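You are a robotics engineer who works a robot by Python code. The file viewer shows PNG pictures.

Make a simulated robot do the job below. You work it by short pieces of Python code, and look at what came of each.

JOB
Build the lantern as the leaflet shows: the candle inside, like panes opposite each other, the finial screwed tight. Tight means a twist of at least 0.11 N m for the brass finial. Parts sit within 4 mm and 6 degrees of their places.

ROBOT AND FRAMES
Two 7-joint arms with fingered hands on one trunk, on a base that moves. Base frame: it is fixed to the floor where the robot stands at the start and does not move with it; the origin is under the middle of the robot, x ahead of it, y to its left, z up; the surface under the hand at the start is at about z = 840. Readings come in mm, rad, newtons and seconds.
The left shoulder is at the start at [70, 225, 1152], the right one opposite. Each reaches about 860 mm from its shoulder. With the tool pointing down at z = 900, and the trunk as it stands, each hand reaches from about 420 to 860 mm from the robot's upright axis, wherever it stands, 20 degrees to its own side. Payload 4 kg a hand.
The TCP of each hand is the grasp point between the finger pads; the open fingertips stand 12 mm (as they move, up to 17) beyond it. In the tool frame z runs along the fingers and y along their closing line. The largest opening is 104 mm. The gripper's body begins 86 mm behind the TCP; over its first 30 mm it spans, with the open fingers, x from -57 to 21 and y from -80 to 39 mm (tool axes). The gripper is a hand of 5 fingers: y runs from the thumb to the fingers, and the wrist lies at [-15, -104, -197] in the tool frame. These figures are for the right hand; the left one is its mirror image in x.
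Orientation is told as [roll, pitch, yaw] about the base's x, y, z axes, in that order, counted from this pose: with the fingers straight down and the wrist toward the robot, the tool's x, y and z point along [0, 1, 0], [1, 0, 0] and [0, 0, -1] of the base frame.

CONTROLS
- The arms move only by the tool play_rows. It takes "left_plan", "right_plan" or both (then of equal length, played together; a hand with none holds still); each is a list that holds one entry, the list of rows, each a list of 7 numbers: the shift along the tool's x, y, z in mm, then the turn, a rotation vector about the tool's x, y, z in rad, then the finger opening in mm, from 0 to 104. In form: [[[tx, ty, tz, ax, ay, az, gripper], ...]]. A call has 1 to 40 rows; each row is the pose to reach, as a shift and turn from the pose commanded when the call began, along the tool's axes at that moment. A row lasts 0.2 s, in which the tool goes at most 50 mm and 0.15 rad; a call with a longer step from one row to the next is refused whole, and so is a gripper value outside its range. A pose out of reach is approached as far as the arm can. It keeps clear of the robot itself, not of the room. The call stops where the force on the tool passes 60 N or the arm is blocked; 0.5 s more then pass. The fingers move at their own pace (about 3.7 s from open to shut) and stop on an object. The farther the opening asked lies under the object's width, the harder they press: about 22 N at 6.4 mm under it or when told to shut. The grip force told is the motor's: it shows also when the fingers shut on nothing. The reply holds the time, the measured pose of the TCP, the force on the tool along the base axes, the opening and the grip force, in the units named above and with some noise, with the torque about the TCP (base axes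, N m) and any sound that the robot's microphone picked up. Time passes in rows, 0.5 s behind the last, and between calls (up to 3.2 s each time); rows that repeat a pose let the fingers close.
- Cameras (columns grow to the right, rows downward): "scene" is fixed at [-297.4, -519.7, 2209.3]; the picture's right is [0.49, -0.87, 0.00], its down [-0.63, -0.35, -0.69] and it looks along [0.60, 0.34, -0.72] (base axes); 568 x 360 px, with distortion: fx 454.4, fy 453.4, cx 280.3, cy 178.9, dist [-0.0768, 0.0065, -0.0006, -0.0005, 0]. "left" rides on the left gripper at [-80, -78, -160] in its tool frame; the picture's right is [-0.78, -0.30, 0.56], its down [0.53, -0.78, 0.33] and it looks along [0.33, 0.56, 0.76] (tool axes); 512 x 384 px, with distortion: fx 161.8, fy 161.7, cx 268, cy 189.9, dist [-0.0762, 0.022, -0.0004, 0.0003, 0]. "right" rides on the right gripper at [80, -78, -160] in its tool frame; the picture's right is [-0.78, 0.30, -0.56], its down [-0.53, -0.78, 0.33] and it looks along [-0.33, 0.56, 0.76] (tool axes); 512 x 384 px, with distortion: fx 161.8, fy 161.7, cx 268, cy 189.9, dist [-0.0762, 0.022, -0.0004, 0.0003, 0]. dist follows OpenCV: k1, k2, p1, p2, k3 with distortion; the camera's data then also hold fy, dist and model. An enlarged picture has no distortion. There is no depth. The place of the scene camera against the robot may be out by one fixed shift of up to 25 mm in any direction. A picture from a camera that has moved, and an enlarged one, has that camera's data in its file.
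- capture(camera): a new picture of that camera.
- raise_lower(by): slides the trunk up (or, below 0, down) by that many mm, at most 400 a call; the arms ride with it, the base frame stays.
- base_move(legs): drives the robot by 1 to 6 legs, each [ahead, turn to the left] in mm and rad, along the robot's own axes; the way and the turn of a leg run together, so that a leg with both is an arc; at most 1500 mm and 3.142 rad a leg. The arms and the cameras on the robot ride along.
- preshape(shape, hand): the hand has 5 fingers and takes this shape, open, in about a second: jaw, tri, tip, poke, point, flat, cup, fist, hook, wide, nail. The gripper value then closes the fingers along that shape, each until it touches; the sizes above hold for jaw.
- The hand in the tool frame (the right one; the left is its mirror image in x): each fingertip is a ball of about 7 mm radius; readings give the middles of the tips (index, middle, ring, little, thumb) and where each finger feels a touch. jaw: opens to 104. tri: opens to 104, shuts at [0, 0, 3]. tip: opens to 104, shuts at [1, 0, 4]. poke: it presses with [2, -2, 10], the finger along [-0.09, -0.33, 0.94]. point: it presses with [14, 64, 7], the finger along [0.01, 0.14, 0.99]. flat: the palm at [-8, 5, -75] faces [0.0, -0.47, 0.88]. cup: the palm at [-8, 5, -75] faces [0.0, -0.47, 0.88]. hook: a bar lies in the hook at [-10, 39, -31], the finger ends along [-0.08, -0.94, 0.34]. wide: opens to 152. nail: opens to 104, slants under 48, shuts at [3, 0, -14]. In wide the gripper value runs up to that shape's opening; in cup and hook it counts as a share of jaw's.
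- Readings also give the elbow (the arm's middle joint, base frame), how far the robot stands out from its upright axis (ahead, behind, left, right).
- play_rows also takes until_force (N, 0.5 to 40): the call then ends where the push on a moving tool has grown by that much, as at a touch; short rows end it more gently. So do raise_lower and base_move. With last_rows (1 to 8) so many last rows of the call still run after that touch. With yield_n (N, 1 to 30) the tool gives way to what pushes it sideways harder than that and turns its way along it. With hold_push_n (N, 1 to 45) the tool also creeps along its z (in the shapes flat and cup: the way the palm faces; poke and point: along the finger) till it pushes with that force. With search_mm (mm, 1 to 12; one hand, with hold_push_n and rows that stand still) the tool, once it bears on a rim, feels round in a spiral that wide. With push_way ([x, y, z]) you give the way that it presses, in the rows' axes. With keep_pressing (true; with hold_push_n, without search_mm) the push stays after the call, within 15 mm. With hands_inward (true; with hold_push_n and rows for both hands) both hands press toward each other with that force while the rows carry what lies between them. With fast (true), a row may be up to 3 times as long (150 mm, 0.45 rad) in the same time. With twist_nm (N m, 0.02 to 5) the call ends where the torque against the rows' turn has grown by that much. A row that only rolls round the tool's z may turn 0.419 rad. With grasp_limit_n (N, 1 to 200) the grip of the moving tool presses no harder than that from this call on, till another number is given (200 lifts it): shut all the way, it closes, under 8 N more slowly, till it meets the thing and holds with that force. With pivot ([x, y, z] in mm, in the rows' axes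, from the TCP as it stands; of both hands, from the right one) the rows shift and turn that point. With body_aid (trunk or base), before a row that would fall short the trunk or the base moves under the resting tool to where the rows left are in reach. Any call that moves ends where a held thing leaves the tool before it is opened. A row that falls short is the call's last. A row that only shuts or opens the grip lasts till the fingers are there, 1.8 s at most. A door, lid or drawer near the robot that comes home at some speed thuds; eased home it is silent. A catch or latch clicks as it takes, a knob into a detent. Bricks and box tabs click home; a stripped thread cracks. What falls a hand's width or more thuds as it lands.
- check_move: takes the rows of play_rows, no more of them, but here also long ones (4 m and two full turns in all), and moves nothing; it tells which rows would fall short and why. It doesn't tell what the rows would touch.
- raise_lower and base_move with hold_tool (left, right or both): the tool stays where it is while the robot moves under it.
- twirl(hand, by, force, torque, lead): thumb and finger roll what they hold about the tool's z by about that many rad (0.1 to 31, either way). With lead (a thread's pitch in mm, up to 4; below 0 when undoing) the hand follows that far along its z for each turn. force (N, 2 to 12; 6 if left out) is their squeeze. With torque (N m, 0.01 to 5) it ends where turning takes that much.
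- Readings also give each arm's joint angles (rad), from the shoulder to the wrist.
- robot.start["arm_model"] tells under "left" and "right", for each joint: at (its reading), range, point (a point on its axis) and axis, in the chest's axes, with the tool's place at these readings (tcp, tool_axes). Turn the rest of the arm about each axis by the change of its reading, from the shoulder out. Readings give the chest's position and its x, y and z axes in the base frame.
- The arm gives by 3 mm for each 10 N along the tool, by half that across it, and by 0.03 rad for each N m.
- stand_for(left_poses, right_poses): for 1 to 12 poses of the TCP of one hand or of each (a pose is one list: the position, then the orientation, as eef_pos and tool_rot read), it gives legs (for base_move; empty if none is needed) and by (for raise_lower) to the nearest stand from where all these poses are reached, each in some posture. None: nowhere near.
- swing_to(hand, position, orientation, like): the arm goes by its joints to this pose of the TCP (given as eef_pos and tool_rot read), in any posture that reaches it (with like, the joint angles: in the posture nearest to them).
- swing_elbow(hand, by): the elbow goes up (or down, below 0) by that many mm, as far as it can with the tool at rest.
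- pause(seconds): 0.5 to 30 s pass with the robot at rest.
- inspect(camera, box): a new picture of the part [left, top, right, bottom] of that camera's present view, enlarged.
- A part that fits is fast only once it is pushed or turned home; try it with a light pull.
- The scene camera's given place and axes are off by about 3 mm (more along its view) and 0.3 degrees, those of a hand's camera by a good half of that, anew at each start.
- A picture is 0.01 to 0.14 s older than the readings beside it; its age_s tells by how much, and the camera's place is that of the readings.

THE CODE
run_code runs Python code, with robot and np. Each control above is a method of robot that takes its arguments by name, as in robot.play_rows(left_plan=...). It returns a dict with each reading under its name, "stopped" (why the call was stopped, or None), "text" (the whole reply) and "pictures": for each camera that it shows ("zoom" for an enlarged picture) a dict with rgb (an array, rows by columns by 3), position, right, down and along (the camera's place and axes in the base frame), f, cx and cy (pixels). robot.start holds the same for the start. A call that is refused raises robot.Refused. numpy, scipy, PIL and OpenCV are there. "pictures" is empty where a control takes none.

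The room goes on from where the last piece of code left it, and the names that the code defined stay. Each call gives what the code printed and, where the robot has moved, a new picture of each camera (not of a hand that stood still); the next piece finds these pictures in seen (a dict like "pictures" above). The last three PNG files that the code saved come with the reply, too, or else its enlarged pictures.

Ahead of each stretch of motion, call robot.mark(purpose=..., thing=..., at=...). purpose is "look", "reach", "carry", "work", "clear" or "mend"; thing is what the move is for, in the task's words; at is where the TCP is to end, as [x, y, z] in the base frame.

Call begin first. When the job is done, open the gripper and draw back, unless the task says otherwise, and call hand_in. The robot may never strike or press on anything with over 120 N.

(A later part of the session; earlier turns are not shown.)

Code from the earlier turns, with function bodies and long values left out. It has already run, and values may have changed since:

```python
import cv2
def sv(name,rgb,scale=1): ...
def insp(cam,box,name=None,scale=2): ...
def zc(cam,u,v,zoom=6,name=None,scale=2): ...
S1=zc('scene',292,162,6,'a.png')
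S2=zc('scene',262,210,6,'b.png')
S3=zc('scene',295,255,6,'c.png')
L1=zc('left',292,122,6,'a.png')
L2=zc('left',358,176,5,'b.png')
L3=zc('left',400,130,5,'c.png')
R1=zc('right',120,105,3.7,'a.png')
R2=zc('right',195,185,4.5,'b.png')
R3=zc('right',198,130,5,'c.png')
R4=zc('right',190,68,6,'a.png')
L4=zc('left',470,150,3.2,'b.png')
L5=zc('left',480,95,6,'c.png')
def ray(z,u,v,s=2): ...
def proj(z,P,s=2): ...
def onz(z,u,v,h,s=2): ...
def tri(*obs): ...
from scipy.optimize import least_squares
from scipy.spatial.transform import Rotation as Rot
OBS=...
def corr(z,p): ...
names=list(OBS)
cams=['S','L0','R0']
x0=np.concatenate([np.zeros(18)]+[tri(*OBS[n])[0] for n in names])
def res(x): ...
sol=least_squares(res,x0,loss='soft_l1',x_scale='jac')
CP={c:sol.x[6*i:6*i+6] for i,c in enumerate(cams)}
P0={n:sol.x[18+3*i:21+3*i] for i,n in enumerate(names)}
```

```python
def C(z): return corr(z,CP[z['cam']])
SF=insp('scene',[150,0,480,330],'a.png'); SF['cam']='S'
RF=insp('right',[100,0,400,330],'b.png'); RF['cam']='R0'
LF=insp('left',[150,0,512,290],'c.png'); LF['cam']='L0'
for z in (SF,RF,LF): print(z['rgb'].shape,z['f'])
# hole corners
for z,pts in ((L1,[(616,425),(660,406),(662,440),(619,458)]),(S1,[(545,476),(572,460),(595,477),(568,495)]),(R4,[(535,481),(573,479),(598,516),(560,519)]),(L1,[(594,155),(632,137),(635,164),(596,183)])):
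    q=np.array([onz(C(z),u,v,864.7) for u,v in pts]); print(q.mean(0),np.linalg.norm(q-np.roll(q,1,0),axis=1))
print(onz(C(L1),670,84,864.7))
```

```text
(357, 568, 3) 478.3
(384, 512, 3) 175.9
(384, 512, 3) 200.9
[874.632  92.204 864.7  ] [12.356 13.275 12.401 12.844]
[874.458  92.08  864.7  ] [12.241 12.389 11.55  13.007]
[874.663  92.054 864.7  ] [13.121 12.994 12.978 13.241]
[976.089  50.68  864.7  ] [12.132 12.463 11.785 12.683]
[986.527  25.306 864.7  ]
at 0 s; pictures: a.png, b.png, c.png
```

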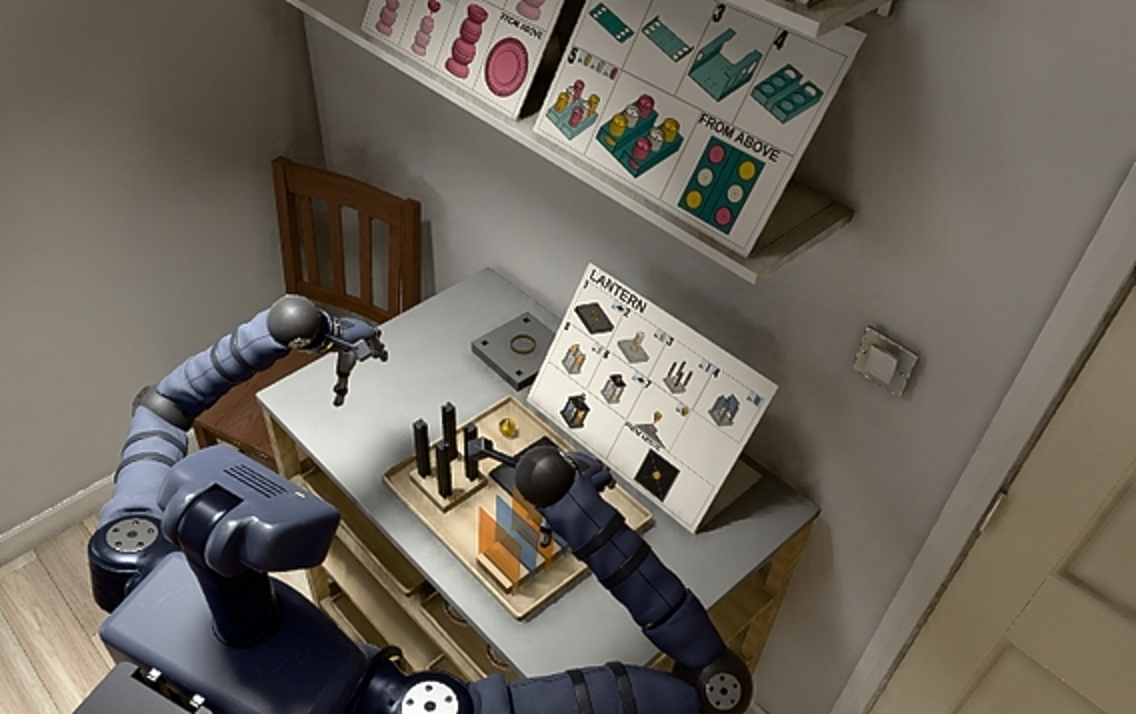

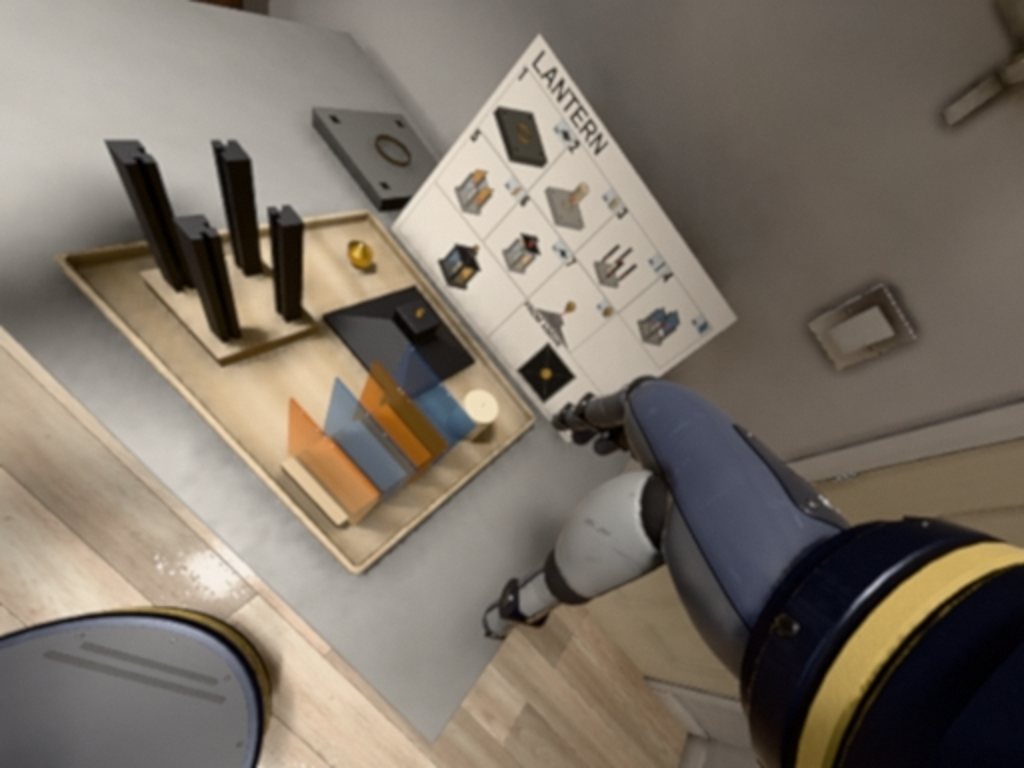

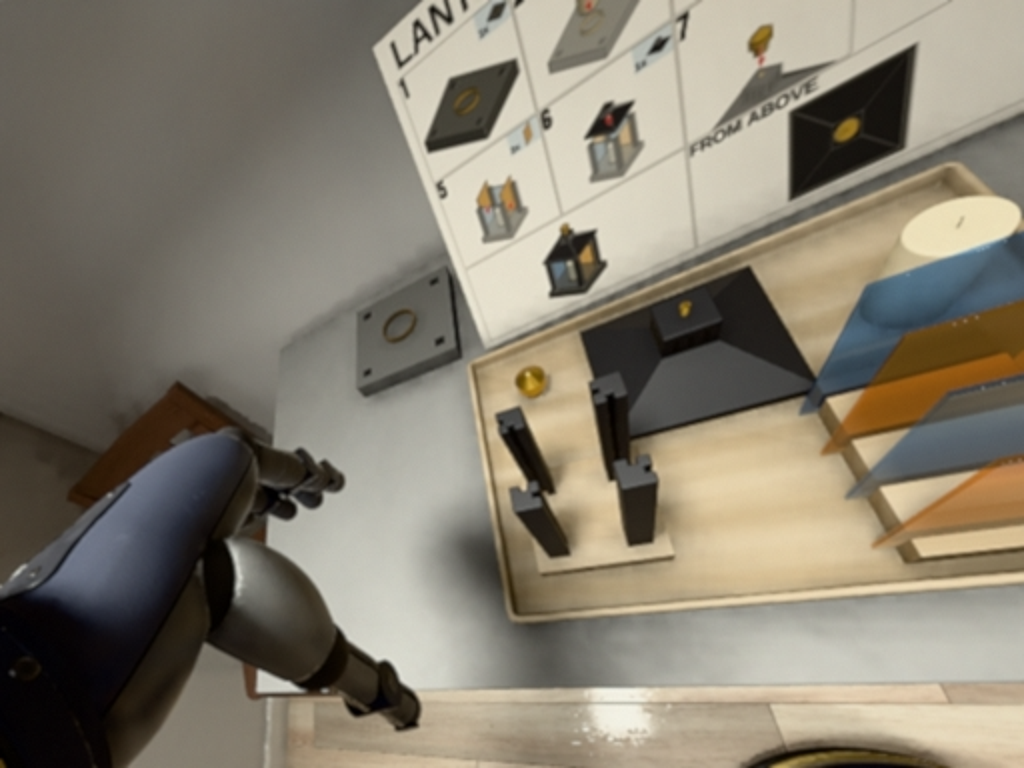

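```python
s,r_,l=C(SF),C(RF),C(LF)
print('leaf TL',tri((s,588,262),(r_,539,33),(l,372,48)))
print('leaf TR',tri((s,779,386),(r_,737,318)))
print('leaf BR',onz(s,695,533,842))
TB={n:onz(s,u,v,840) for n,(u,v) in dict(NL=(256,393),FL=(488,266),FR=(821,509)).items()}
TB['NR']=onz(r_,432,740,840)
print(TB)
for n,(u,v) in dict(NL=(383,474),FL=(509,395),FR=(654,516),NR=(520,618)).items(): print('tray',n,onz(s,u,v,855))
e=TB['NL']-TB['NR']; print('table yaw',np.degrees(np.arctan2(e[1],e[0]))-90)
# shelf: back right corner on the wall plane
th=np.arctan2(e[1],e[0])-np.pi/2
ux=np.array([np.cos(th),np.sin(th),0]); uy=np.array([-np.sin(th),np.cos(th),0])
print({k:(v@ux,v@uy) for k,v in TB.items()})
for wall in (TB['FR']@ux+5,TB['FR']@ux+30):
    o,d=ray(s,854,211); p=o+d*(wall-o@ux)/(d@ux); q=onz(s,757,274,p[2]); print('shelf',p,q,p@ux,q@ux,p@uy,q@uy)
BC=(P0['hFL']+P0['hNR'])/2; print(BC,BC@ux,BC@uy)
print(robot.stand_for(left_poses=[[1018,152,1000,0,0,-0.38],[976,51,1130,0,0,-0.38],[946,122,920,0,0,-0.38]])['text'])
```

```text
leaf TL (array([ 973.3,    6.6, 1105.7]), [1.3, 1.2, 0.3])
leaf TR (array([ 840.5, -391.7, 1103.1]), [0.4, 0.4])
leaf BR [ 701.114 -344.203  842.   ]
{'NL': array([596.556, 530.764, 840.   ]), 'FL': array([1162.745,  328.149,  840.   ]), 'FR': array([ 858.464, -518.019,  840.   ]), 'NR': array([ 295.96, -312.39,  840.  ])}
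tray NL [539.435 189.727 855.   ]
tray FL [821.549  86.517 855.   ]
tray FR [ 690.537 -271.261  855.   ]
tray NR [ 402.602 -163.901  855.   ]
table yaw -19.6218366274894
{'NL': (np.float64(383.6773223626706), np.float64(700.2724372570566)), 'FL': (np.float64(985.0275754648687), np.float64(699.5555121871008)), 'FR': (np.float64(982.5687298364014), np.float64(-199.65595556396207)), 'NR': (np.float64(383.6773223626706), np.float64(-194.8628461052559))}
shelf [ 900.768 -414.249 1409.009] [ 702.603 -341.341 1409.009] 987.5687298364013 776.4281686625885 -87.70608640539045 -85.57760278877763
shelf [ 928.201 -411.747 1391.054] [ 725.52  -337.177 1391.054] 1012.5687298364012 796.616083417682 -76.13662984351885 -73.95963615120768
[946.215 122.296 864.737] 850.1992564557372 432.94345357121733
legs: [[0.0, 0.785], [212.1, 0.0], [0.0, -1.833]]
by: 100.0
at 0 s; pictures: scene
```

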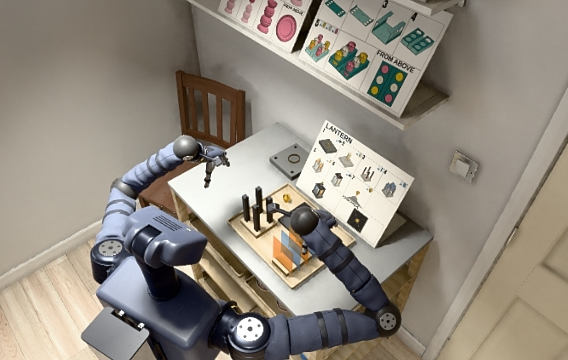

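```python
LS=insp('left',[0,0,260,195],'a.png'); LS['cam']='L0'
RS=insp('right',[372,0,512,105],'b.png'); RS['cam']='R0'
SS=zc('scene',415,105,4,'c.png'); SS['cam']='S'
```

```text
at 0 s; pictures: a.png, b.png, c.png
```

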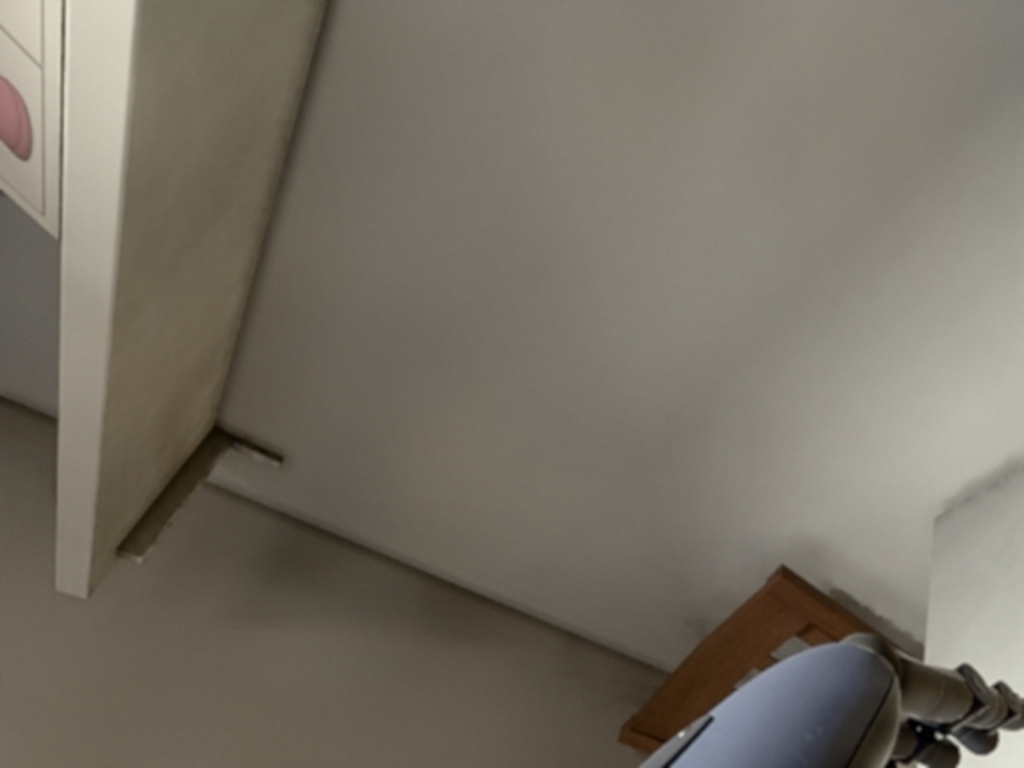

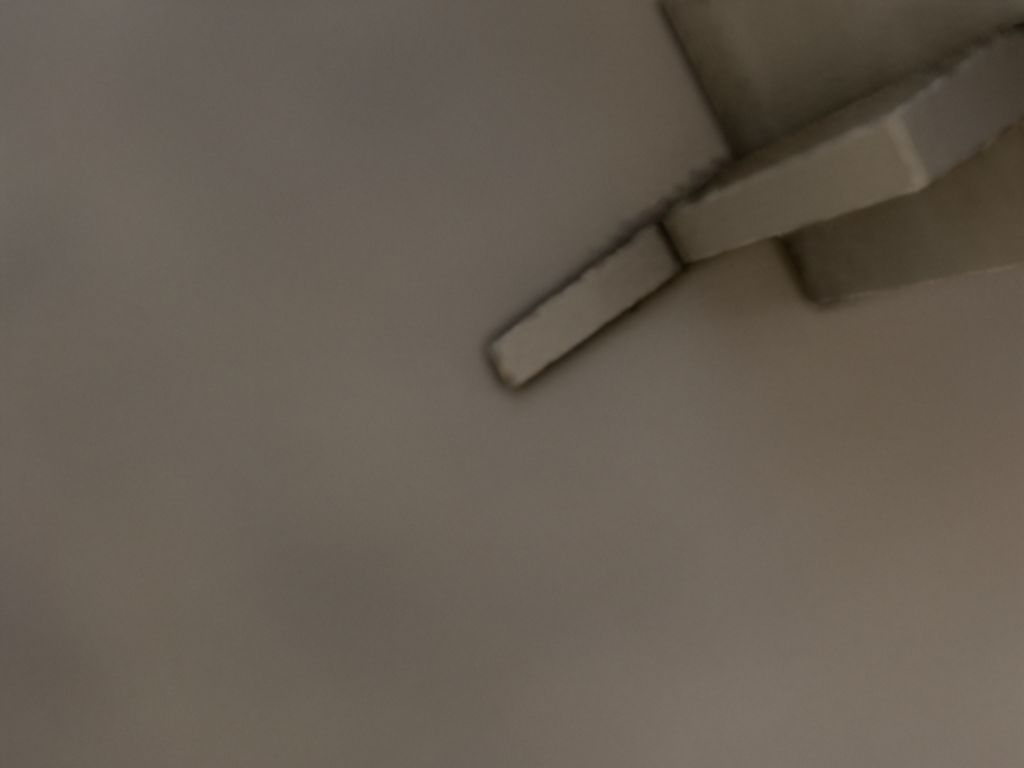

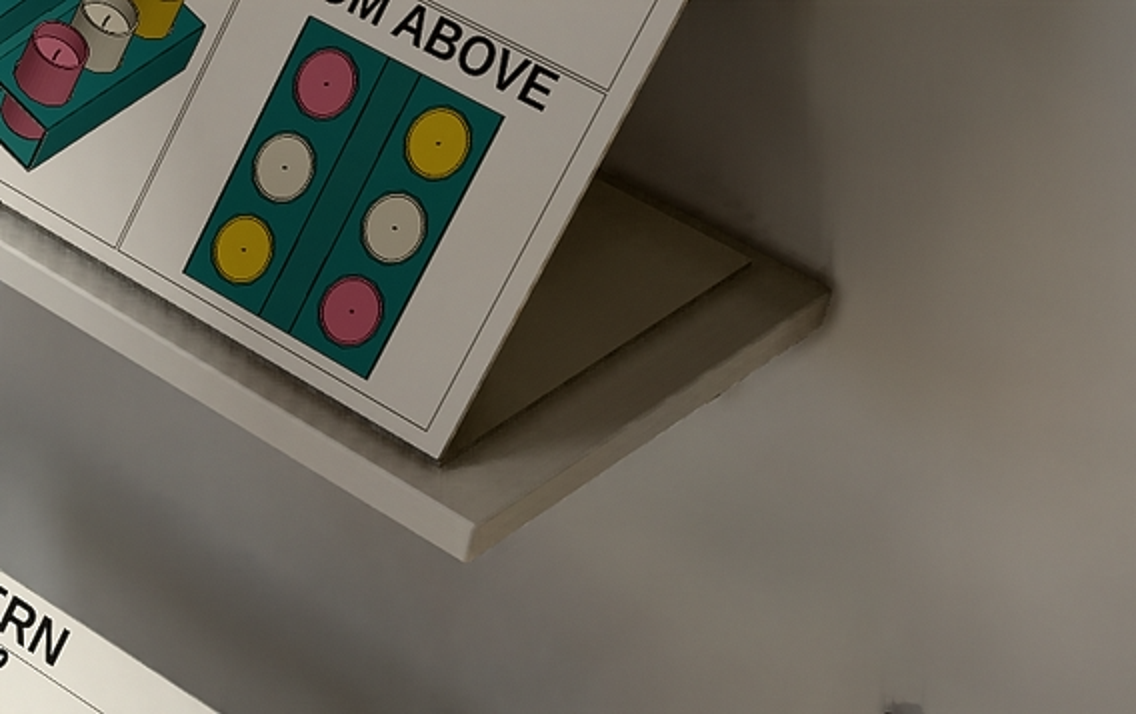

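```python
p,e=tri((C(SS),826,322),(C(RS),820,303)); print(p,e,p@ux,p@uy)
q=onz(C(SS),467,562,p[2]); print(q,q@ux)
for u,v in((88,597),(136,0)):
    q=onz(C(LS),u,v,p[2]); print(q,q@ux)
AM=robot.start['arm_model']
def fk(hand,q):
    m=AM[hand]; R=np.eye(3); t=np.zeros(3); pts=[]
    for i in range(7):
        p=np.array(m['point'][i]); a=np.array(m['axis'][i])
        pts.append(R@p+t)
        Ri=Rot.from_rotvec(a/np.linalg.norm(a)*(q[i]-m['at'][i])).as_matrix()
        t=t+R@(p-Ri@p); R=R@Ri
    return R@np.array(m['tcp'])+t, R@np.array(m['tool_axes']).T, np.array(pts)
print(fk('left',robot.start['left_joint angles']))
q=np.array(AM['left']['at']); 
for e in (0.035,0.2,0.4,0.6,1.0,2.5):
    q[3]=e; _,_,pts=fk('left',q); print(e,np.linalg.norm(pts[5]-pts[1]))
W1=zc('scene',196,152,6,'a.png'); W1['cam']='S'
print(proj(C(W1),np.array([428.1,217.1,145.1])+[-0.7,-0.3,1152.4]), np.linalg.norm(np.array([428,217,1297])-C(W1)['position']),W1['f'])
W2=insp('scene',[60,170,300,360],'b.png')
W3=insp('right',[0,200,240,384],'c.png'); W3['cam']='R0'
```

```text
[ 920.5 -415.1 1382.2] [0.1, 0.1] 1006.4411116778471 -81.88130876249667
[ 713.421 -340.758 1382.2  ] 786.4229183185685
[1191.63   982.161 1382.2  ] 792.6114582363981
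[ 952.965  332.349 1382.2  ] 786.0195638548356
(array([532.43 , 202.315, -51.631]), array([[ 0.   ,  1.   ,  0.001],
       [ 1.   , -0.   ,  0.001],
       [ 0.001,  0.001, -1.   ]]), array([[ 69.8  , 155.   ,   0.1  ],
       [ 69.8  , 225.   ,   0.1  ],
       [142.201, 289.311, -20.362],
       [323.495, 429.446, -55.955],
       [369.284, 367.06 ,   9.237],
       [427.747, 217.198, 145.481],
       [460.988, 217.223, 101.612]]))
0.035 640.5986548745002
0.2 640.7880331017957
0.4 635.1815434691416
0.6 623.2349426862191
1.0 580.8627963179202
2.5 240.42777234793854
[444.616 308.675] 1375.902925047633 2682.0
at 0 s; pictures: a.png, b.png, c.png
```

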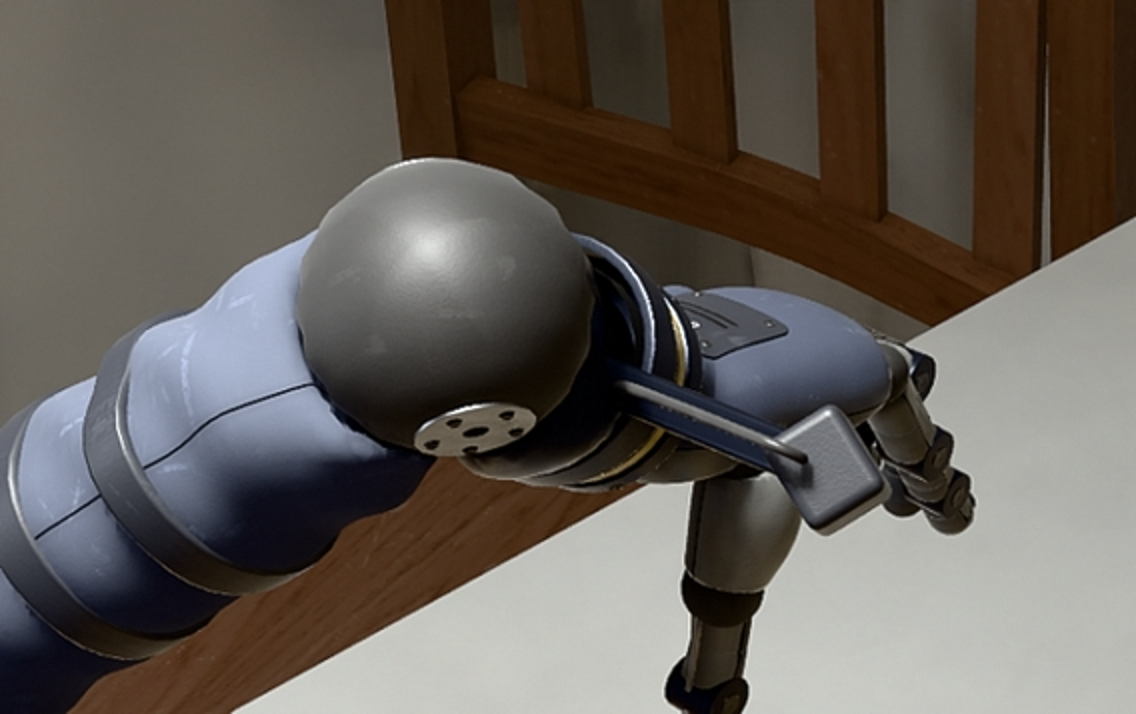

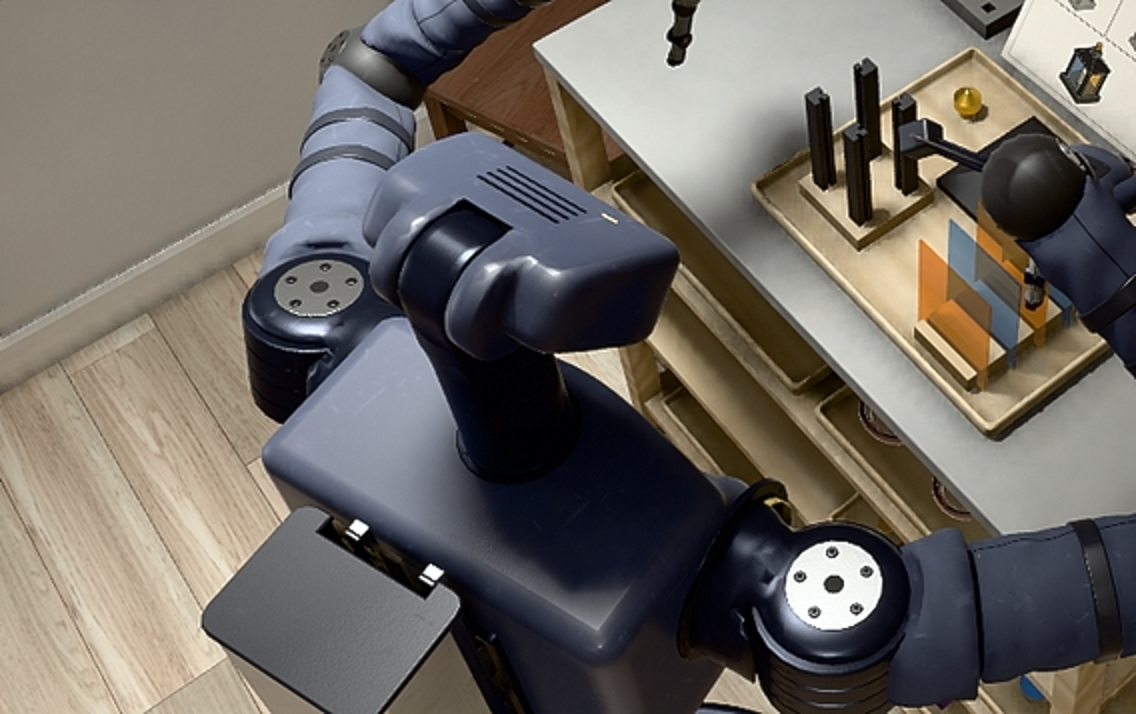

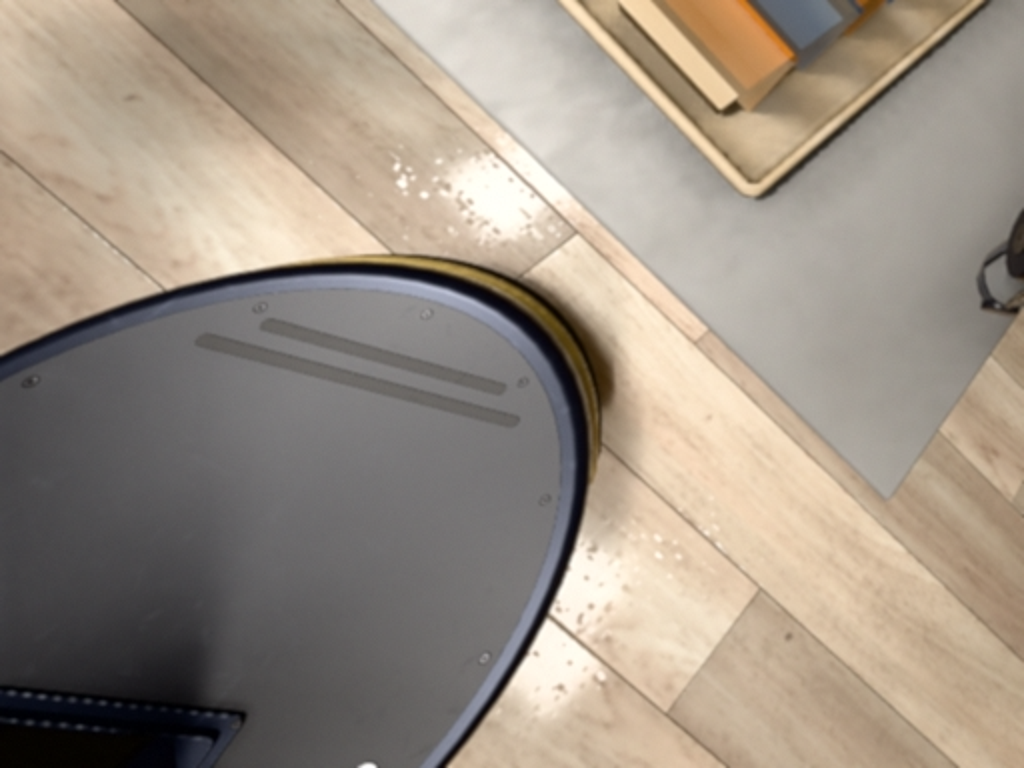

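```python
import scipy; print(scipy.__version__)
def zero_model(hand):
    m=AM[hand]; R=np.eye(3); t=np.zeros(3); pts=[]; ax=[]
    for i in range(7):
        p=np.array(m['point'][i]); a=np.array(m['axis'][i]); a=a/np.linalg.norm(a)
        pts.append(R@p+t); ax.append(R@a)
        Ri=Rot.from_rotvec(a*(0-m['at'][i])).as_matrix()
        t=t+R@(p-Ri@p); R=R@Ri
    return np.array(pts),np.array(ax),R@np.array(m['tcp'])+t,R@np.array(m['tool_axes']).T
for h in('left','right'):
    for a in zero_model(h): print(a.round(3))
for u,v in((400,256),(600,420),(590,500),(520,290)): print(np.linalg.norm(onz(C(W3),u,v,100)[:2]),np.linalg.norm(onz(C(W3),u,v,200)[:2]))
print('left wall',[onz(s,u,v,0)@uy for u,v in((0,563),(100,510))])
print('chair seat',[(onz(s,u,v,450)@ux,onz(s,u,v,450)@uy) for u,v in((196,421),(268,458))])
```

```text
1.16.1
[[  69.8    155.       0.1  ]
 [  69.8    225.       0.1  ]
 [  69.831  225.025  -98.877]
 [  89.834  224.959 -329.901]
 [  69.844  225.046 -429.093]
 [  69.899  225.009 -639.898]
 [  69.958  225.084 -694.939]]
[[ 0. -1.  0.]
 [ 1.  0.  0.]
 [-0. -0.  1.]
 [-0. -1. -0.]
 [-0. -0.  1.]
 [-0. -1. -0.]
 [-0. -0.  1.]]
[  34.635  210.127 -860.281]
[[ 0.     0.799 -0.602]
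 [ 1.     0.     0.   ]
 [ 0.    -0.602 -0.799]]
[[  69.8   -155.       0.1  ]
 [  69.8   -225.       0.1  ]
 [  69.811 -225.001  -98.897]
 [  89.866 -225.023 -329.884]
 [  69.877 -224.935 -429.081]
 [  69.992 -224.925 -639.919]
 [  69.994 -224.95  -694.899]]
[[ 0. -1.  0.]
 [-1.  0. -0.]
 [ 0.  0. -1.]
 [-0. -1. -0.]
 [ 0.  0. -1.]
 [-0. -1. -0.]
 [ 0.  0. -1.]]
[  34.674 -209.95  -860.34 ]
[[ 0.     0.799 -0.602]
 [ 1.    -0.     0.   ]
 [ 0.    -0.602 -0.799]]
269.7974451403413 273.9595112390771
267.54163785181623 273.12482958047286
269.0164870116392 267.94752730387694
264.5556938141799 274.99142648463436
left wall [np.float64(1405.3587585244209), np.float64(1394.411782887365)]
chair seat [(np.float64(363.8393975841489), np.float64(1087.2587586328202)), (np.float64(434.60962535915854), np.float64(867.7588064105397))]
at 0 s; pictures: none, as the robot has not moved
```

```python
R0=np.array([[0,1,0],[1,0,0],[0,0,-1.]]).T
def Rz(a): return Rot.from_euler('z',a).as_matrix()
def Rx(a): return Rot.from_euler('x',a).as_matrix()
def Ry(a): return Rot.from_euler('y',a).as_matrix()
def rpy2R(r): return Rot.from_euler('xyz',r).as_matrix()@R0
def R2rpy(R): return Rot.from_matrix(R@R0.T).as_euler('xyz')
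TH=th
def W(u,v,z): return u*ux+v*uy+np.array([0,0,z])
def UV(p): return np.array([p@ux,p@uy,p[2]])
RT0=np.array([[0,.7986,-.6018],[1,0,0],[0,-.6018,-.7986]]); WT=np.array([15,-104.4,-197.2])
RNG=np.array(AM['left']['range'])
e_=np.linspace(0.13,2.6,600)
def wvec(e):
    e=np.atleast_1d(e); return np.array([20,0,-330.])+Rot.from_euler('y',-e).apply([-20,0,-310.])
d_=np.linalg.norm(wvec(e_),axis=1)
PH=np.radians(np.arange(-180,180,4))
def ik_left(p,R,stand):
    # stand: x,y,heading,chest z ; returns q (n,7), margin (n), elbow
    Rb=Rz(stand[2]); c=np.array([stand[0],stand[1],stand[3]])
    w=Rb.T@(p+R@WT-c)-[70,225,0]; Rt=Rb.T@R
    d=np.linalg.norm(w)
    if d>d_[0] or d<d_[-1]: return None
    e=np.interp(-d,-d_,e_); w0=wvec(e)[0]
    def fr(a,b):
        a=a/np.linalg.norm(a); b=b-a*(a@b); b/=np.linalg.norm(b); return np.array([a,b,np.cross(a,b)]).T
    A=fr(w,np.array([0,0,-1.]))@fr(w0,np.array([20,0,-330.])).T
    Rs=Rot.from_rotvec(np.outer(PH,w/d))*Rot.from_matrix(A)
    a=Rs.as_euler('YXZ'); 
    Rw=(Rs*Rot.from_euler('y',-e)).inv()*Rot.from_matrix(Rt@RT0.T)
    b=Rw.as_euler('ZYZ')
    q=np.c_[-a[:,0],a[:,1],a[:,2],np.full(len(PH),e),b[:,0],-b[:,1],b[:,2]]
    m=np.minimum(q-RNG[:,0],RNG[:,1]-q); m[:,3]=np.minimum(e-0.3,RNG[3,1]-e)
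    el=Rs.apply([20,0,-330.])+[70,225,0]
    return q,m.min(1),el@Rb.T+c
q,m,el=ik_left(np.array(robot.start['left_eef_pos']),rpy2R([0,0,0]),[0,0,0,1152.4])
i=np.argmin(np.linalg.norm(q-robot.start['left_joint angles'],axis=1)); print(q[i],m[i],el[i],m.max(),el[m.argmax()])
def TP(u,v,z,yaw): return W(u,v,z),rpy2R([0,0,TH+np.radians(yaw)])
KP={'cand':TP(641,35,895,-45),'candU':TP(641,35,1050,-45),'candP':TP(850,433,915,-30),
'post0':TP(496,300,980,0),'post0U':TP(556,240,1130,0),'post90':TP(496,240,980,-90),'post90U':TP(556,300,1030,-90),
'pFL':TP(907,485,980,-2),'pFR':TP(903,376,980,-2),'pNR':TP(793,380,980,-2),'pFRU':TP(903,376,1050,-2),
'pane1':TP(470,68,960,0),'pane1U':TP(470,68,1110,0),'pane4':TP(578,66,960,0),
'far':TP(905,431,985,-2),'farU':TP(905,431,1125,-2),'right':TP(848,378,985,-92),'rightU':TP(848,378,1125,-92),'left':TP(852,488,985,-92),'leftU':TP(852,488,1125,-92),
'roof':TP(657,167,900,0),'fin':TP(680,290,868,-45),'finP':TP(850,433,1085,-30)}
import itertools,time
t0=time.time(); out=[]
for u,v,h,zc_ in itertools.product([90],[50,125,200,275,350],[0,-15,-30,-45,-60],[1152,1220,1290]):
    st=list(W(u,v,0)[:2])+[TH+np.radians(h),zc_]; ms=[]
    for k,(p,R) in KP.items():
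        r=ik_left(p,R,st); ms.append(-1 if r is None else r[1].max())
    out.append((min(ms),u,v,h,zc_,list(KP)[int(np.argmin(ms))],np.mean(ms)))
out.sort(reverse=True)
for o in out[:25]: print(o)
print(time.time()-t0)
```

```text
[ 1.302  0.712 -0.725  1.972  1.    -1.916  0.867] 0.0914816025604186 [ 323.214  430.495 1098.046] 0.5415757721324492 [ 267.878  475.352 1238.82 ]
(np.float64(0.07684935326644915), 90, 350, -30, 1290, 'post0', np.float64(0.607427973814676))
(np.float64(0.0023960440572028396), 90, 350, -30, 1220, 'post0', np.float64(0.5970471912101744))
(np.float64(-0.006139045041613667), 90, 350, -30, 1152, 'post0', np.float64(0.5574050163585904))
(-1, 90, 350, 0, 1290, 'cand', np.float64(-0.2750738547127818))
(-1, 90, 350, 0, 1220, 'pFL', np.float64(-0.2265235423830547))
(-1, 90, 350, 0, 1152, 'pFL', np.float64(-0.2239583898986676))
(-1, 90, 350, -15, 1290, 'right', np.float64(0.23771115725683117))
(-1, 90, 350, -15, 1220, 'right', np.float64(0.24203373540320988))
(-1, 90, 350, -15, 1152, 'right', np.float64(0.22829839070444088))
(-1, 90, 350, -45, 1290, 'post0', np.float64(0.5917798715243687))
(-1, 90, 350, -45, 1220, 'post0', np.float64(0.5337632244227575))
(-1, 90, 350, -45, 1152, 'post0', np.float64(0.48074660093239724))
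(-1, 90, 350, -60, 1290, 'post0', np.float64(0.41248866997188155))
(-1, 90, 350, -60, 1220, 'post0', np.float64(0.3762454803507794))
(-1, 90, 350, -60, 1152, 'post0', np.float64(0.3583625170314814))
(-1, 90, 275, 0, 1290, 'pFL', np.float64(-0.15813933733297691))
(-1, 90, 275, 0, 1220, 'pFL', np.float64(-0.14698504931603443))
(-1, 90, 275, 0, 1152, 'pFL', np.float64(-0.1421140510473796))
(-1, 90, 275, -15, 1290, 'right', np.float64(0.28405184582758325))
(-1, 90, 275, -15, 1220, 'right', np.float64(0.2819216038999196))
(-1, 90, 275, -15, 1152, 'right', np.float64(0.27423262099972534))
(-1, 90, 275, -30, 1290, 'post0', np.float64(0.5454130072614014))
(-1, 90, 275, -30, 1220, 'post0', np.float64(0.5342931536070082))
(-1, 90, 275, -30, 1152, 'post0', np.float64(0.4573901832674306))
(-1, 90, 275, -45, 1290, 'post0', np.float64(0.46329487129425134))
0.7490622997283936
at 0 s; pictures: none, as the robot has not moved
```

```python
def table(KP,stands):
    print(' '*22+' '.join('%6s'%k[:6] for k in KP))
    for u,v,h,zc_ in stands:
        st=list(W(u,v,0)[:2])+[TH+np.radians(h),zc_]; ms=[]
        for k,(p,R) in KP.items():
            r=ik_left(p,R,st); ms.append(-1 if r is None else r[1].max())
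        print('%4d %4d %4d %5d  '%(u,v,h,zc_)+' '.join('%6.2f'%m for m in ms))
table(KP,[(90,350,-30,1290),(90,400,-35,1290),(90,450,-35,1290),(90,450,-35,1200),(90,430,-40,1290),(80,430,-40,1240),(90,350,-35,1400),(90,200,-35,1440)])
```

```text
cand  candU  candP  post0 post0U post90 post90    pFL    pFR    pNR   pFRU  pane1 pane1U  pane4    far   farU  right rightU   left  leftU   roof    fin   finP
  90  350  -30  1290    0.67   0.74   1.00   0.08   0.29   0.29   0.33   0.89   0.84   0.82   0.91   0.36   0.38   0.51   0.89   0.88   0.41   0.50   0.31   0.41   0.65   0.76   1.05
  90  400  -35  1290    0.64   0.72   1.05   0.15   0.36   0.32   0.33   0.96   0.87   0.81   0.90   0.35   0.36   0.49   0.94   0.84   0.52   0.59   0.49   0.57   0.64   0.77   1.00
  90  450  -35  1290    0.46   0.55   1.02   0.30   0.49   0.44   0.42   0.93   0.77   0.80   0.84   0.26   0.26   0.36   0.88   0.81   0.45   0.53   0.51   0.59   0.66   0.86   1.00
  90  450  -35  1200    0.53   0.55   1.07   0.23   0.52   0.38   0.41   0.91   0.84   0.71   0.80   0.27   0.26   0.38   0.87   0.72   0.54   0.42   0.59   0.49   0.61   0.70   0.88
  90  430  -40  1290    0.68   0.76   1.11   0.17   0.38   0.32   0.32   1.02   0.92   0.78   0.87   0.38   0.39   0.52   0.99   0.81   0.60   0.68   0.60   0.63   0.62   0.75   0.95
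  80  430  -40  1240    0.72   0.76   1.08   0.13   0.43   0.30   0.33   0.99   0.91   0.77   0.83   0.39   0.40   0.53   0.94   0.77   0.58   0.56   0.58   0.55   0.61   0.68   0.93
  90  350  -35  1400    0.68   0.83   0.78   0.25   0.24   0.42   0.41   0.76   0.73   0.93   0.88   0.42   0.42   0.58   0.78   1.01   0.21   0.59  -0.07   0.48   0.74   1.00   1.06
  90  200  -35  1440    1.06   0.68   0.45   0.18  -0.03   0.41   0.47   0.45   0.65   1.00   0.85   0.46   0.24   0.56   0.60   0.92  -1.00   0.37  -1.00  -1.00   0.86   1.07   0.98
at 0 s; pictures: none, as the robot has not moved
```

```python
KP['cand']=TP(641,35,895,-80); KP['candU']=TP(641,35,1050,-80); KP['post0']=TP(556,240,980,0); KP['post0b']=TP(496,240,980,0)
table(KP,[(75,v,h,z) for v in (420,450,480) for h in (-36,-42) for z in (1240,1300)])
T1=zc('scene',225,270,3,'a.png'); T1['cam']='S'
im=cv2.imread('a.png')
for z in (840,600,400,200,0):
    pp=proj(C(T1),np.array([W(384,v,z) for v in (-195,700)])).astype(int); cv2.line(im,tuple(map(int,pp[0])),tuple(map(int,pp[1])),(0,0,255),1)
pp=proj(C(T1),np.array([W(384,700,z) for z in (0,840)])).astype(int); cv2.line(im,tuple(map(int,pp[0])),tuple(map(int,pp[1])),(0,255,0),1)
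cv2.imwrite('a.png',im)
```

```text
cand  candU  candP  post0 post0U post90 post90    pFL    pFR    pNR   pFRU  pane1 pane1U  pane4    far   farU  right rightU   left  leftU   roof    fin   finP post0b
  75  420  -36  1240    0.67   0.73   1.06   0.45   0.47   0.34   0.38   0.93   0.82   0.79   0.84   0.35   0.37   0.49   0.89   0.79   0.45   0.42   0.45   0.42   0.64   0.74   0.96   0.35
  75  420  -36  1300    0.55   0.72   0.96   0.47   0.44   0.40   0.41   0.87   0.75   0.86   0.82   0.35   0.36   0.48   0.84   0.86   0.35   0.47   0.36   0.47   0.68   0.86   1.04   0.41
  75  420  -42  1240    0.86   0.91   1.07   0.36   0.38   0.26   0.30   1.01   0.93   0.76   0.84   0.44   0.46   0.54   0.96   0.74   0.59   0.57   0.56   0.53   0.61   0.66   0.91   0.27
  75  420  -42  1300    0.73   0.91   1.04   0.42   0.35   0.32   0.33   0.96   0.87   0.81   0.91   0.43   0.45   0.57   0.94   0.85   0.51   0.61   0.48   0.58   0.65   0.78   0.99   0.33
  75  450  -36  1240    0.51   0.62   1.04   0.48   0.51   0.42   0.44   0.91   0.75   0.77   0.78   0.30   0.30   0.41   0.85   0.77   0.40   0.37   0.46   0.43   0.65   0.80   0.94   0.45
  75  450  -36  1300    0.33   0.61   0.94   0.48   0.51   0.48   0.46   0.84   0.68   0.84   0.76   0.30   0.30   0.39   0.79   0.85   0.29   0.42   0.36   0.48   0.68   0.92   1.03   0.44
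  75  450  -42  1240    0.71   0.81   1.09   0.45   0.45   0.33   0.35   0.98   0.88   0.76   0.82   0.39   0.40   0.52   0.94   0.76   0.56   0.53   0.58   0.55   0.62   0.71   0.93   0.37
  75  450  -42  1300    0.56   0.80   1.03   0.45   0.44   0.39   0.38   0.94   0.82   0.83   0.89   0.40   0.40   0.53   0.90   0.83   0.48   0.58   0.50   0.60   0.66   0.83   1.01   0.41
  75  480  -36  1240    0.26   0.46   1.00   0.50   0.52   0.50   0.50   0.87   0.67   0.75   0.70   0.23   0.23   0.30   0.80   0.78   0.33   0.29   0.45   0.42   0.63   0.87   0.93   0.47
  75  480  -36  1300   -1.00   0.44   0.90   0.50   0.51   0.56   0.52   0.81   0.60   0.83   0.68   0.21   0.23   0.27   0.73   0.81   0.21   0.35   0.36   0.47   0.61   0.99   1.02   0.45
  75  480  -42  1240    0.52   0.68   1.10   0.46   0.46   0.41   0.41   0.96   0.82   0.74   0.83   0.34   0.34   0.46   0.92   0.75   0.51   0.49   0.58   0.56   0.63   0.77   0.93   0.43
  75  480  -42  1300    0.34   0.66   1.00   0.47   0.47   0.47   0.44   0.92   0.75   0.81   0.82   0.34   0.34   0.45   0.86   0.82   0.43   0.54   0.50   0.60   0.68   0.89   1.01   0.43
at 0 s; pictures: a.png
```

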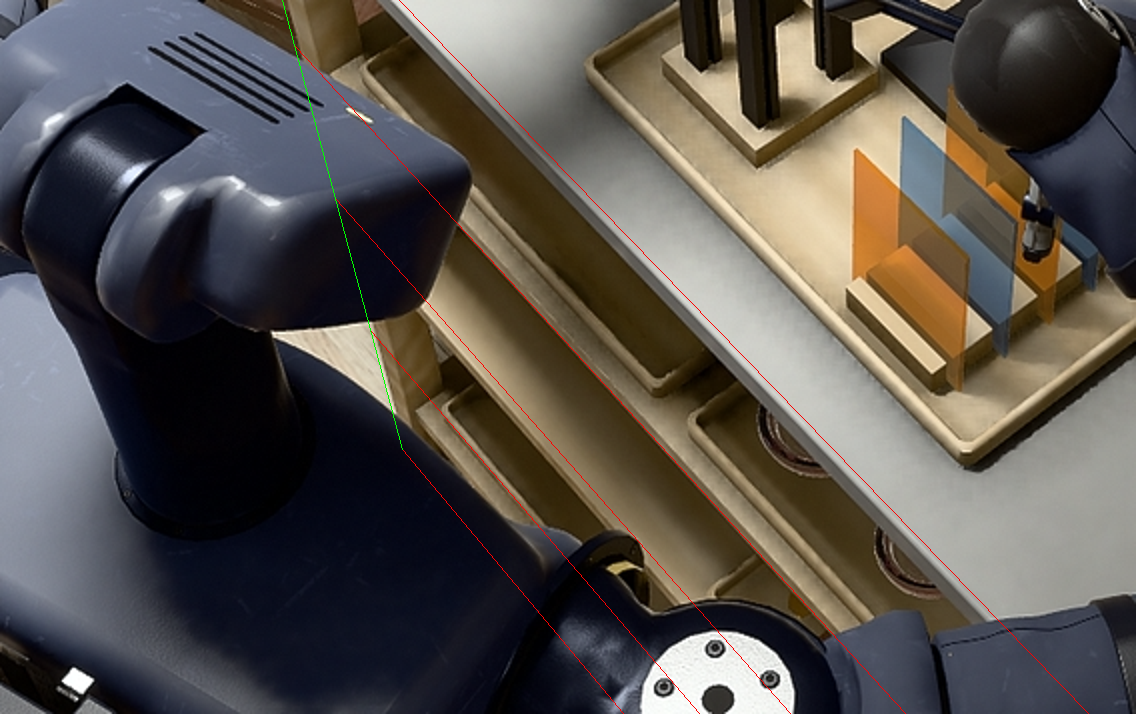

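```python
from scipy.ndimage import map_coordinates, gaussian_filter
CAMI={'scene':(454.4,453.4,280.3,178.9,[-0.0768,0.0065,-0.0006,-0.0005,0]),'left':(161.8,161.7,268,189.9,[-0.0762,0.022,-0.0004,0.0003,0])}
CAMI['right']=CAMI['left']
def look(cam,P,zoom=6,name=None,tag=None):
    pic=robot.capture(camera=cam)['pictures'][cam]
    if cam=='scene': pic=corr(pic,CP['S'])
    d=np.array(P,float)-pic['position']; X=np.array([[d@pic['right'],d@pic['down'],d@pic['along']]])
    fx,fy,cx,cy,ds=CAMI[cam]
    uv=cv2.projectPoints(X,np.zeros(3),np.zeros(3),np.array([[fx,0,cx],[0,fy,cy],[0,0,1.]]),np.array(ds,float))[0].ravel()
    z=zc(cam,uv[0],uv[1],zoom,name); z['cam']=tag or {'scene':'S','left':'L','right':'R'}[cam]
    return z
def seg(a,b,n=8,t0=0.12,t1=0.88):
    a=np.array(a,float); b=np.array(b,float); t=np.linspace(t0,t1,n)[:,None]
    return np.hstack([a+(b-a)*t,np.tile((b-a)/np.linalg.norm(b-a),(n,1))])
def circ(c,r,a0=0,a1=2*np.pi,n=40,R=np.eye(3)):
    a=np.linspace(a0,a1,n,endpoint=False)
    return np.hstack([np.array(c)+r*np.c_[np.cos(a),np.sin(a),0*a]@R.T,np.c_[-np.sin(a),np.cos(a),0*a]@R.T])
def findedges(z,PT,win,thr=2.0):
    if 'g' not in z: z['g']=gaussian_filter(np.asarray(z['rgb'],float),(0.7,0.7,0))
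    p=proj(z,PT[:,:3],1); t=proj(z,PT[:,:3]+0.5*PT[:,3:],1)-p; t/=np.linalg.norm(t,axis=1)[:,None]; n=np.c_[-t[:,1],t[:,0]]
    s=np.arange(-win-0.5,win+0.51,0.25); prof=0
    for o in(-1.5,0,1.5):
        q=p[:,None]+s[None,:,None]*n[:,None]+o*t[:,None]
        prof=prof+np.stack([map_coordinates(z['g'][...,c],[q[...,1],q[...,0]],order=1,mode='nearest') for c in range(3)],-1)/3
    g=np.linalg.norm(prof[:,4:]-prof[:,:-4],axis=2); s=s[2:-2]; g=gaussian_filter(g,(0,1.0))
    pk=(g[:,1:-1]>=g[:,2:])&(g[:,1:-1]>g[:,:-2])
    sc=np.where(pk,np.sqrt(g[:,1:-1])*np.exp(-0.5*(s[1:-1]/win)**2),0); i=sc.argmax(1)+1; k=np.arange(len(p))
    a,b,c=g[k,i-1],g[k,i],g[k,i+1]; off=s[i]+0.25*0.5*(a-c)/np.minimum(a-2*b+c,-1e-9)
    H,Wd=z['g'].shape[:2]
    ok=(sc.max(1)>0)&(b>thr)&(p[:,0]>3)&(p[:,0]<Wd-4)&(p[:,1]>3)&(p[:,1]<H-4)
    off=np.where(ok,off,0)
    return p+off[:,None]*n,n,ok
def efit(model,x0,wins=(6,3,2,1.5),prior=None,thr=2.0,show=None):
    # model(x)-> list of (image, PT)
    x=np.array(x0,float)
    for win in wins:
        E=[findedges(z,PT,win,thr) for z,PT in model(x)]
        def rs(x):
            o=[(((proj(z,PT[:,:3],1)-e[0])*e[1]).sum(1))[e[2]]/0.3 for (z,PT),e in zip(model(x),E)]
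            o=np.concatenate(o); c=max(1,win/1.5); o=np.sign(o)*c*np.sqrt(np.log1p((o/c)**2))
            return o if prior is None else np.r_[o,prior(x)]
        so=least_squares(rs,x,x_scale='jac'); x=so.x
    try: sd=np.sqrt(np.diag(np.linalg.inv(so.jac.T@so.jac)))
    except Exception: sd=None
    if show:
        for (z,PT),e,nm in zip(model(x),E,show):
            if not nm: continue
            im=cv2.resize(np.ascontiguousarray(np.asarray(z['rgb'],np.uint8)[...,::-1]),None,fx=2,fy=2,interpolation=cv2.INTER_CUBIC)
            im=(255*(im/255.)**0.7).astype(np.uint8)
            pp=proj(z,PT[:,:3],1); d=np.abs(((pp-e[0])*e[1]).sum(1))
            for q,ok,dd in zip(pp,e[2],d): cv2.circle(im,tuple(int(round(16*((c+.5)*2-.5))) for c in q),20,(0,255,0) if ok and dd<0.7 else (0,0,255),-1,cv2.LINE_AA,4)
            cv2.imwrite(nm,im)
    return x,sd,(float(np.median(np.abs(so.fun))*0.3),sum(int(e[2].sum()) for e in E))
def prep(z):
    z['g']=gaussian_filter(np.asarray(z['rgb'],float),(0.7,0.7,0)); return z
PC={k:np.mean([P0['p%s_%s'%(k,c)] for c in('nl','nr','fr','fl')],0) for k in('NL','NR','FL','FR')}
print({k:UV(v) for k,v in PC.items()})
A1=prep(look('left',PC['NR'],6,None,'L0')); A2=prep(look('right',PC['NR'],6,None,'R0')); A3=prep(look('left',PC['NL'],6,None,'L0'))
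def post_outline(w,g,d,o):
    h=w/2 # inner corner at (+h,+h)
    return np.array([[-h,-h],[h,-h],[h,o-g/2],[h-d,o-g/2],[h-d,o+g/2],[h,o+g/2],[h,h],[o+g/2,h],[o+g/2,h-d],[o-g/2,h-d],[o-g/2,h],[-h,h]])
def mk(z,ztop):
    def model(x):
        O=np.c_[post_outline(*x[3:7]),np.zeros(12)]@Rz(x[2]).T+[x[0],x[1],ztop]
        L=[18,8,4,4,4,5,5,4,4,4,8,18]
        return [(z,np.vstack([seg(O[i],O[(i+1)%12],L[i],*((0.12,0.88) if L[i]>10 else (0.3,0.7))) for i in range(12)]))]
    return model
for z,k,nm in((A1,'NR','a.png'),(A2,'NR','b.png'),(A3,'NL','c.png')):
    print(efit(mk(C(z),997.8),[*PC[k][:2],TH-np.pi/2,17.5,4.7,4.5,1.2],wins=(4,3,2),show=[nm]))
```

```text
{'NL': array([496.331, 303.012, 997.807]), 'NR': array([495.431, 242.829, 997.814]), 'FL': array([556.185, 302.013, 997.987]), 'FR': array([555.548, 242.124, 997.862])}
(array([548.322,  62.271,  -1.925,  17.497,   3.743,   4.9  ,   1.316]), array([0.017, 0.013, 0.002, 0.021, 0.083, 0.035, 0.039]), (0.06797317366472885, 78))
(array([  548.371,    62.56 ,    -1.929,    17.595,   525.889,  -348.416, -1307.773]), None, (0.0785047552415268, 46))
(array([569.438, 119.123,  -1.929,  17.559,   4.637,   4.452,   0.826]), array([0.017, 0.015, 0.002, 0.024, 0.085, 0.037, 0.045]), (0.09128567933114091, 82))
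at 0 s; pictures: a.png, b.png, c.png
```

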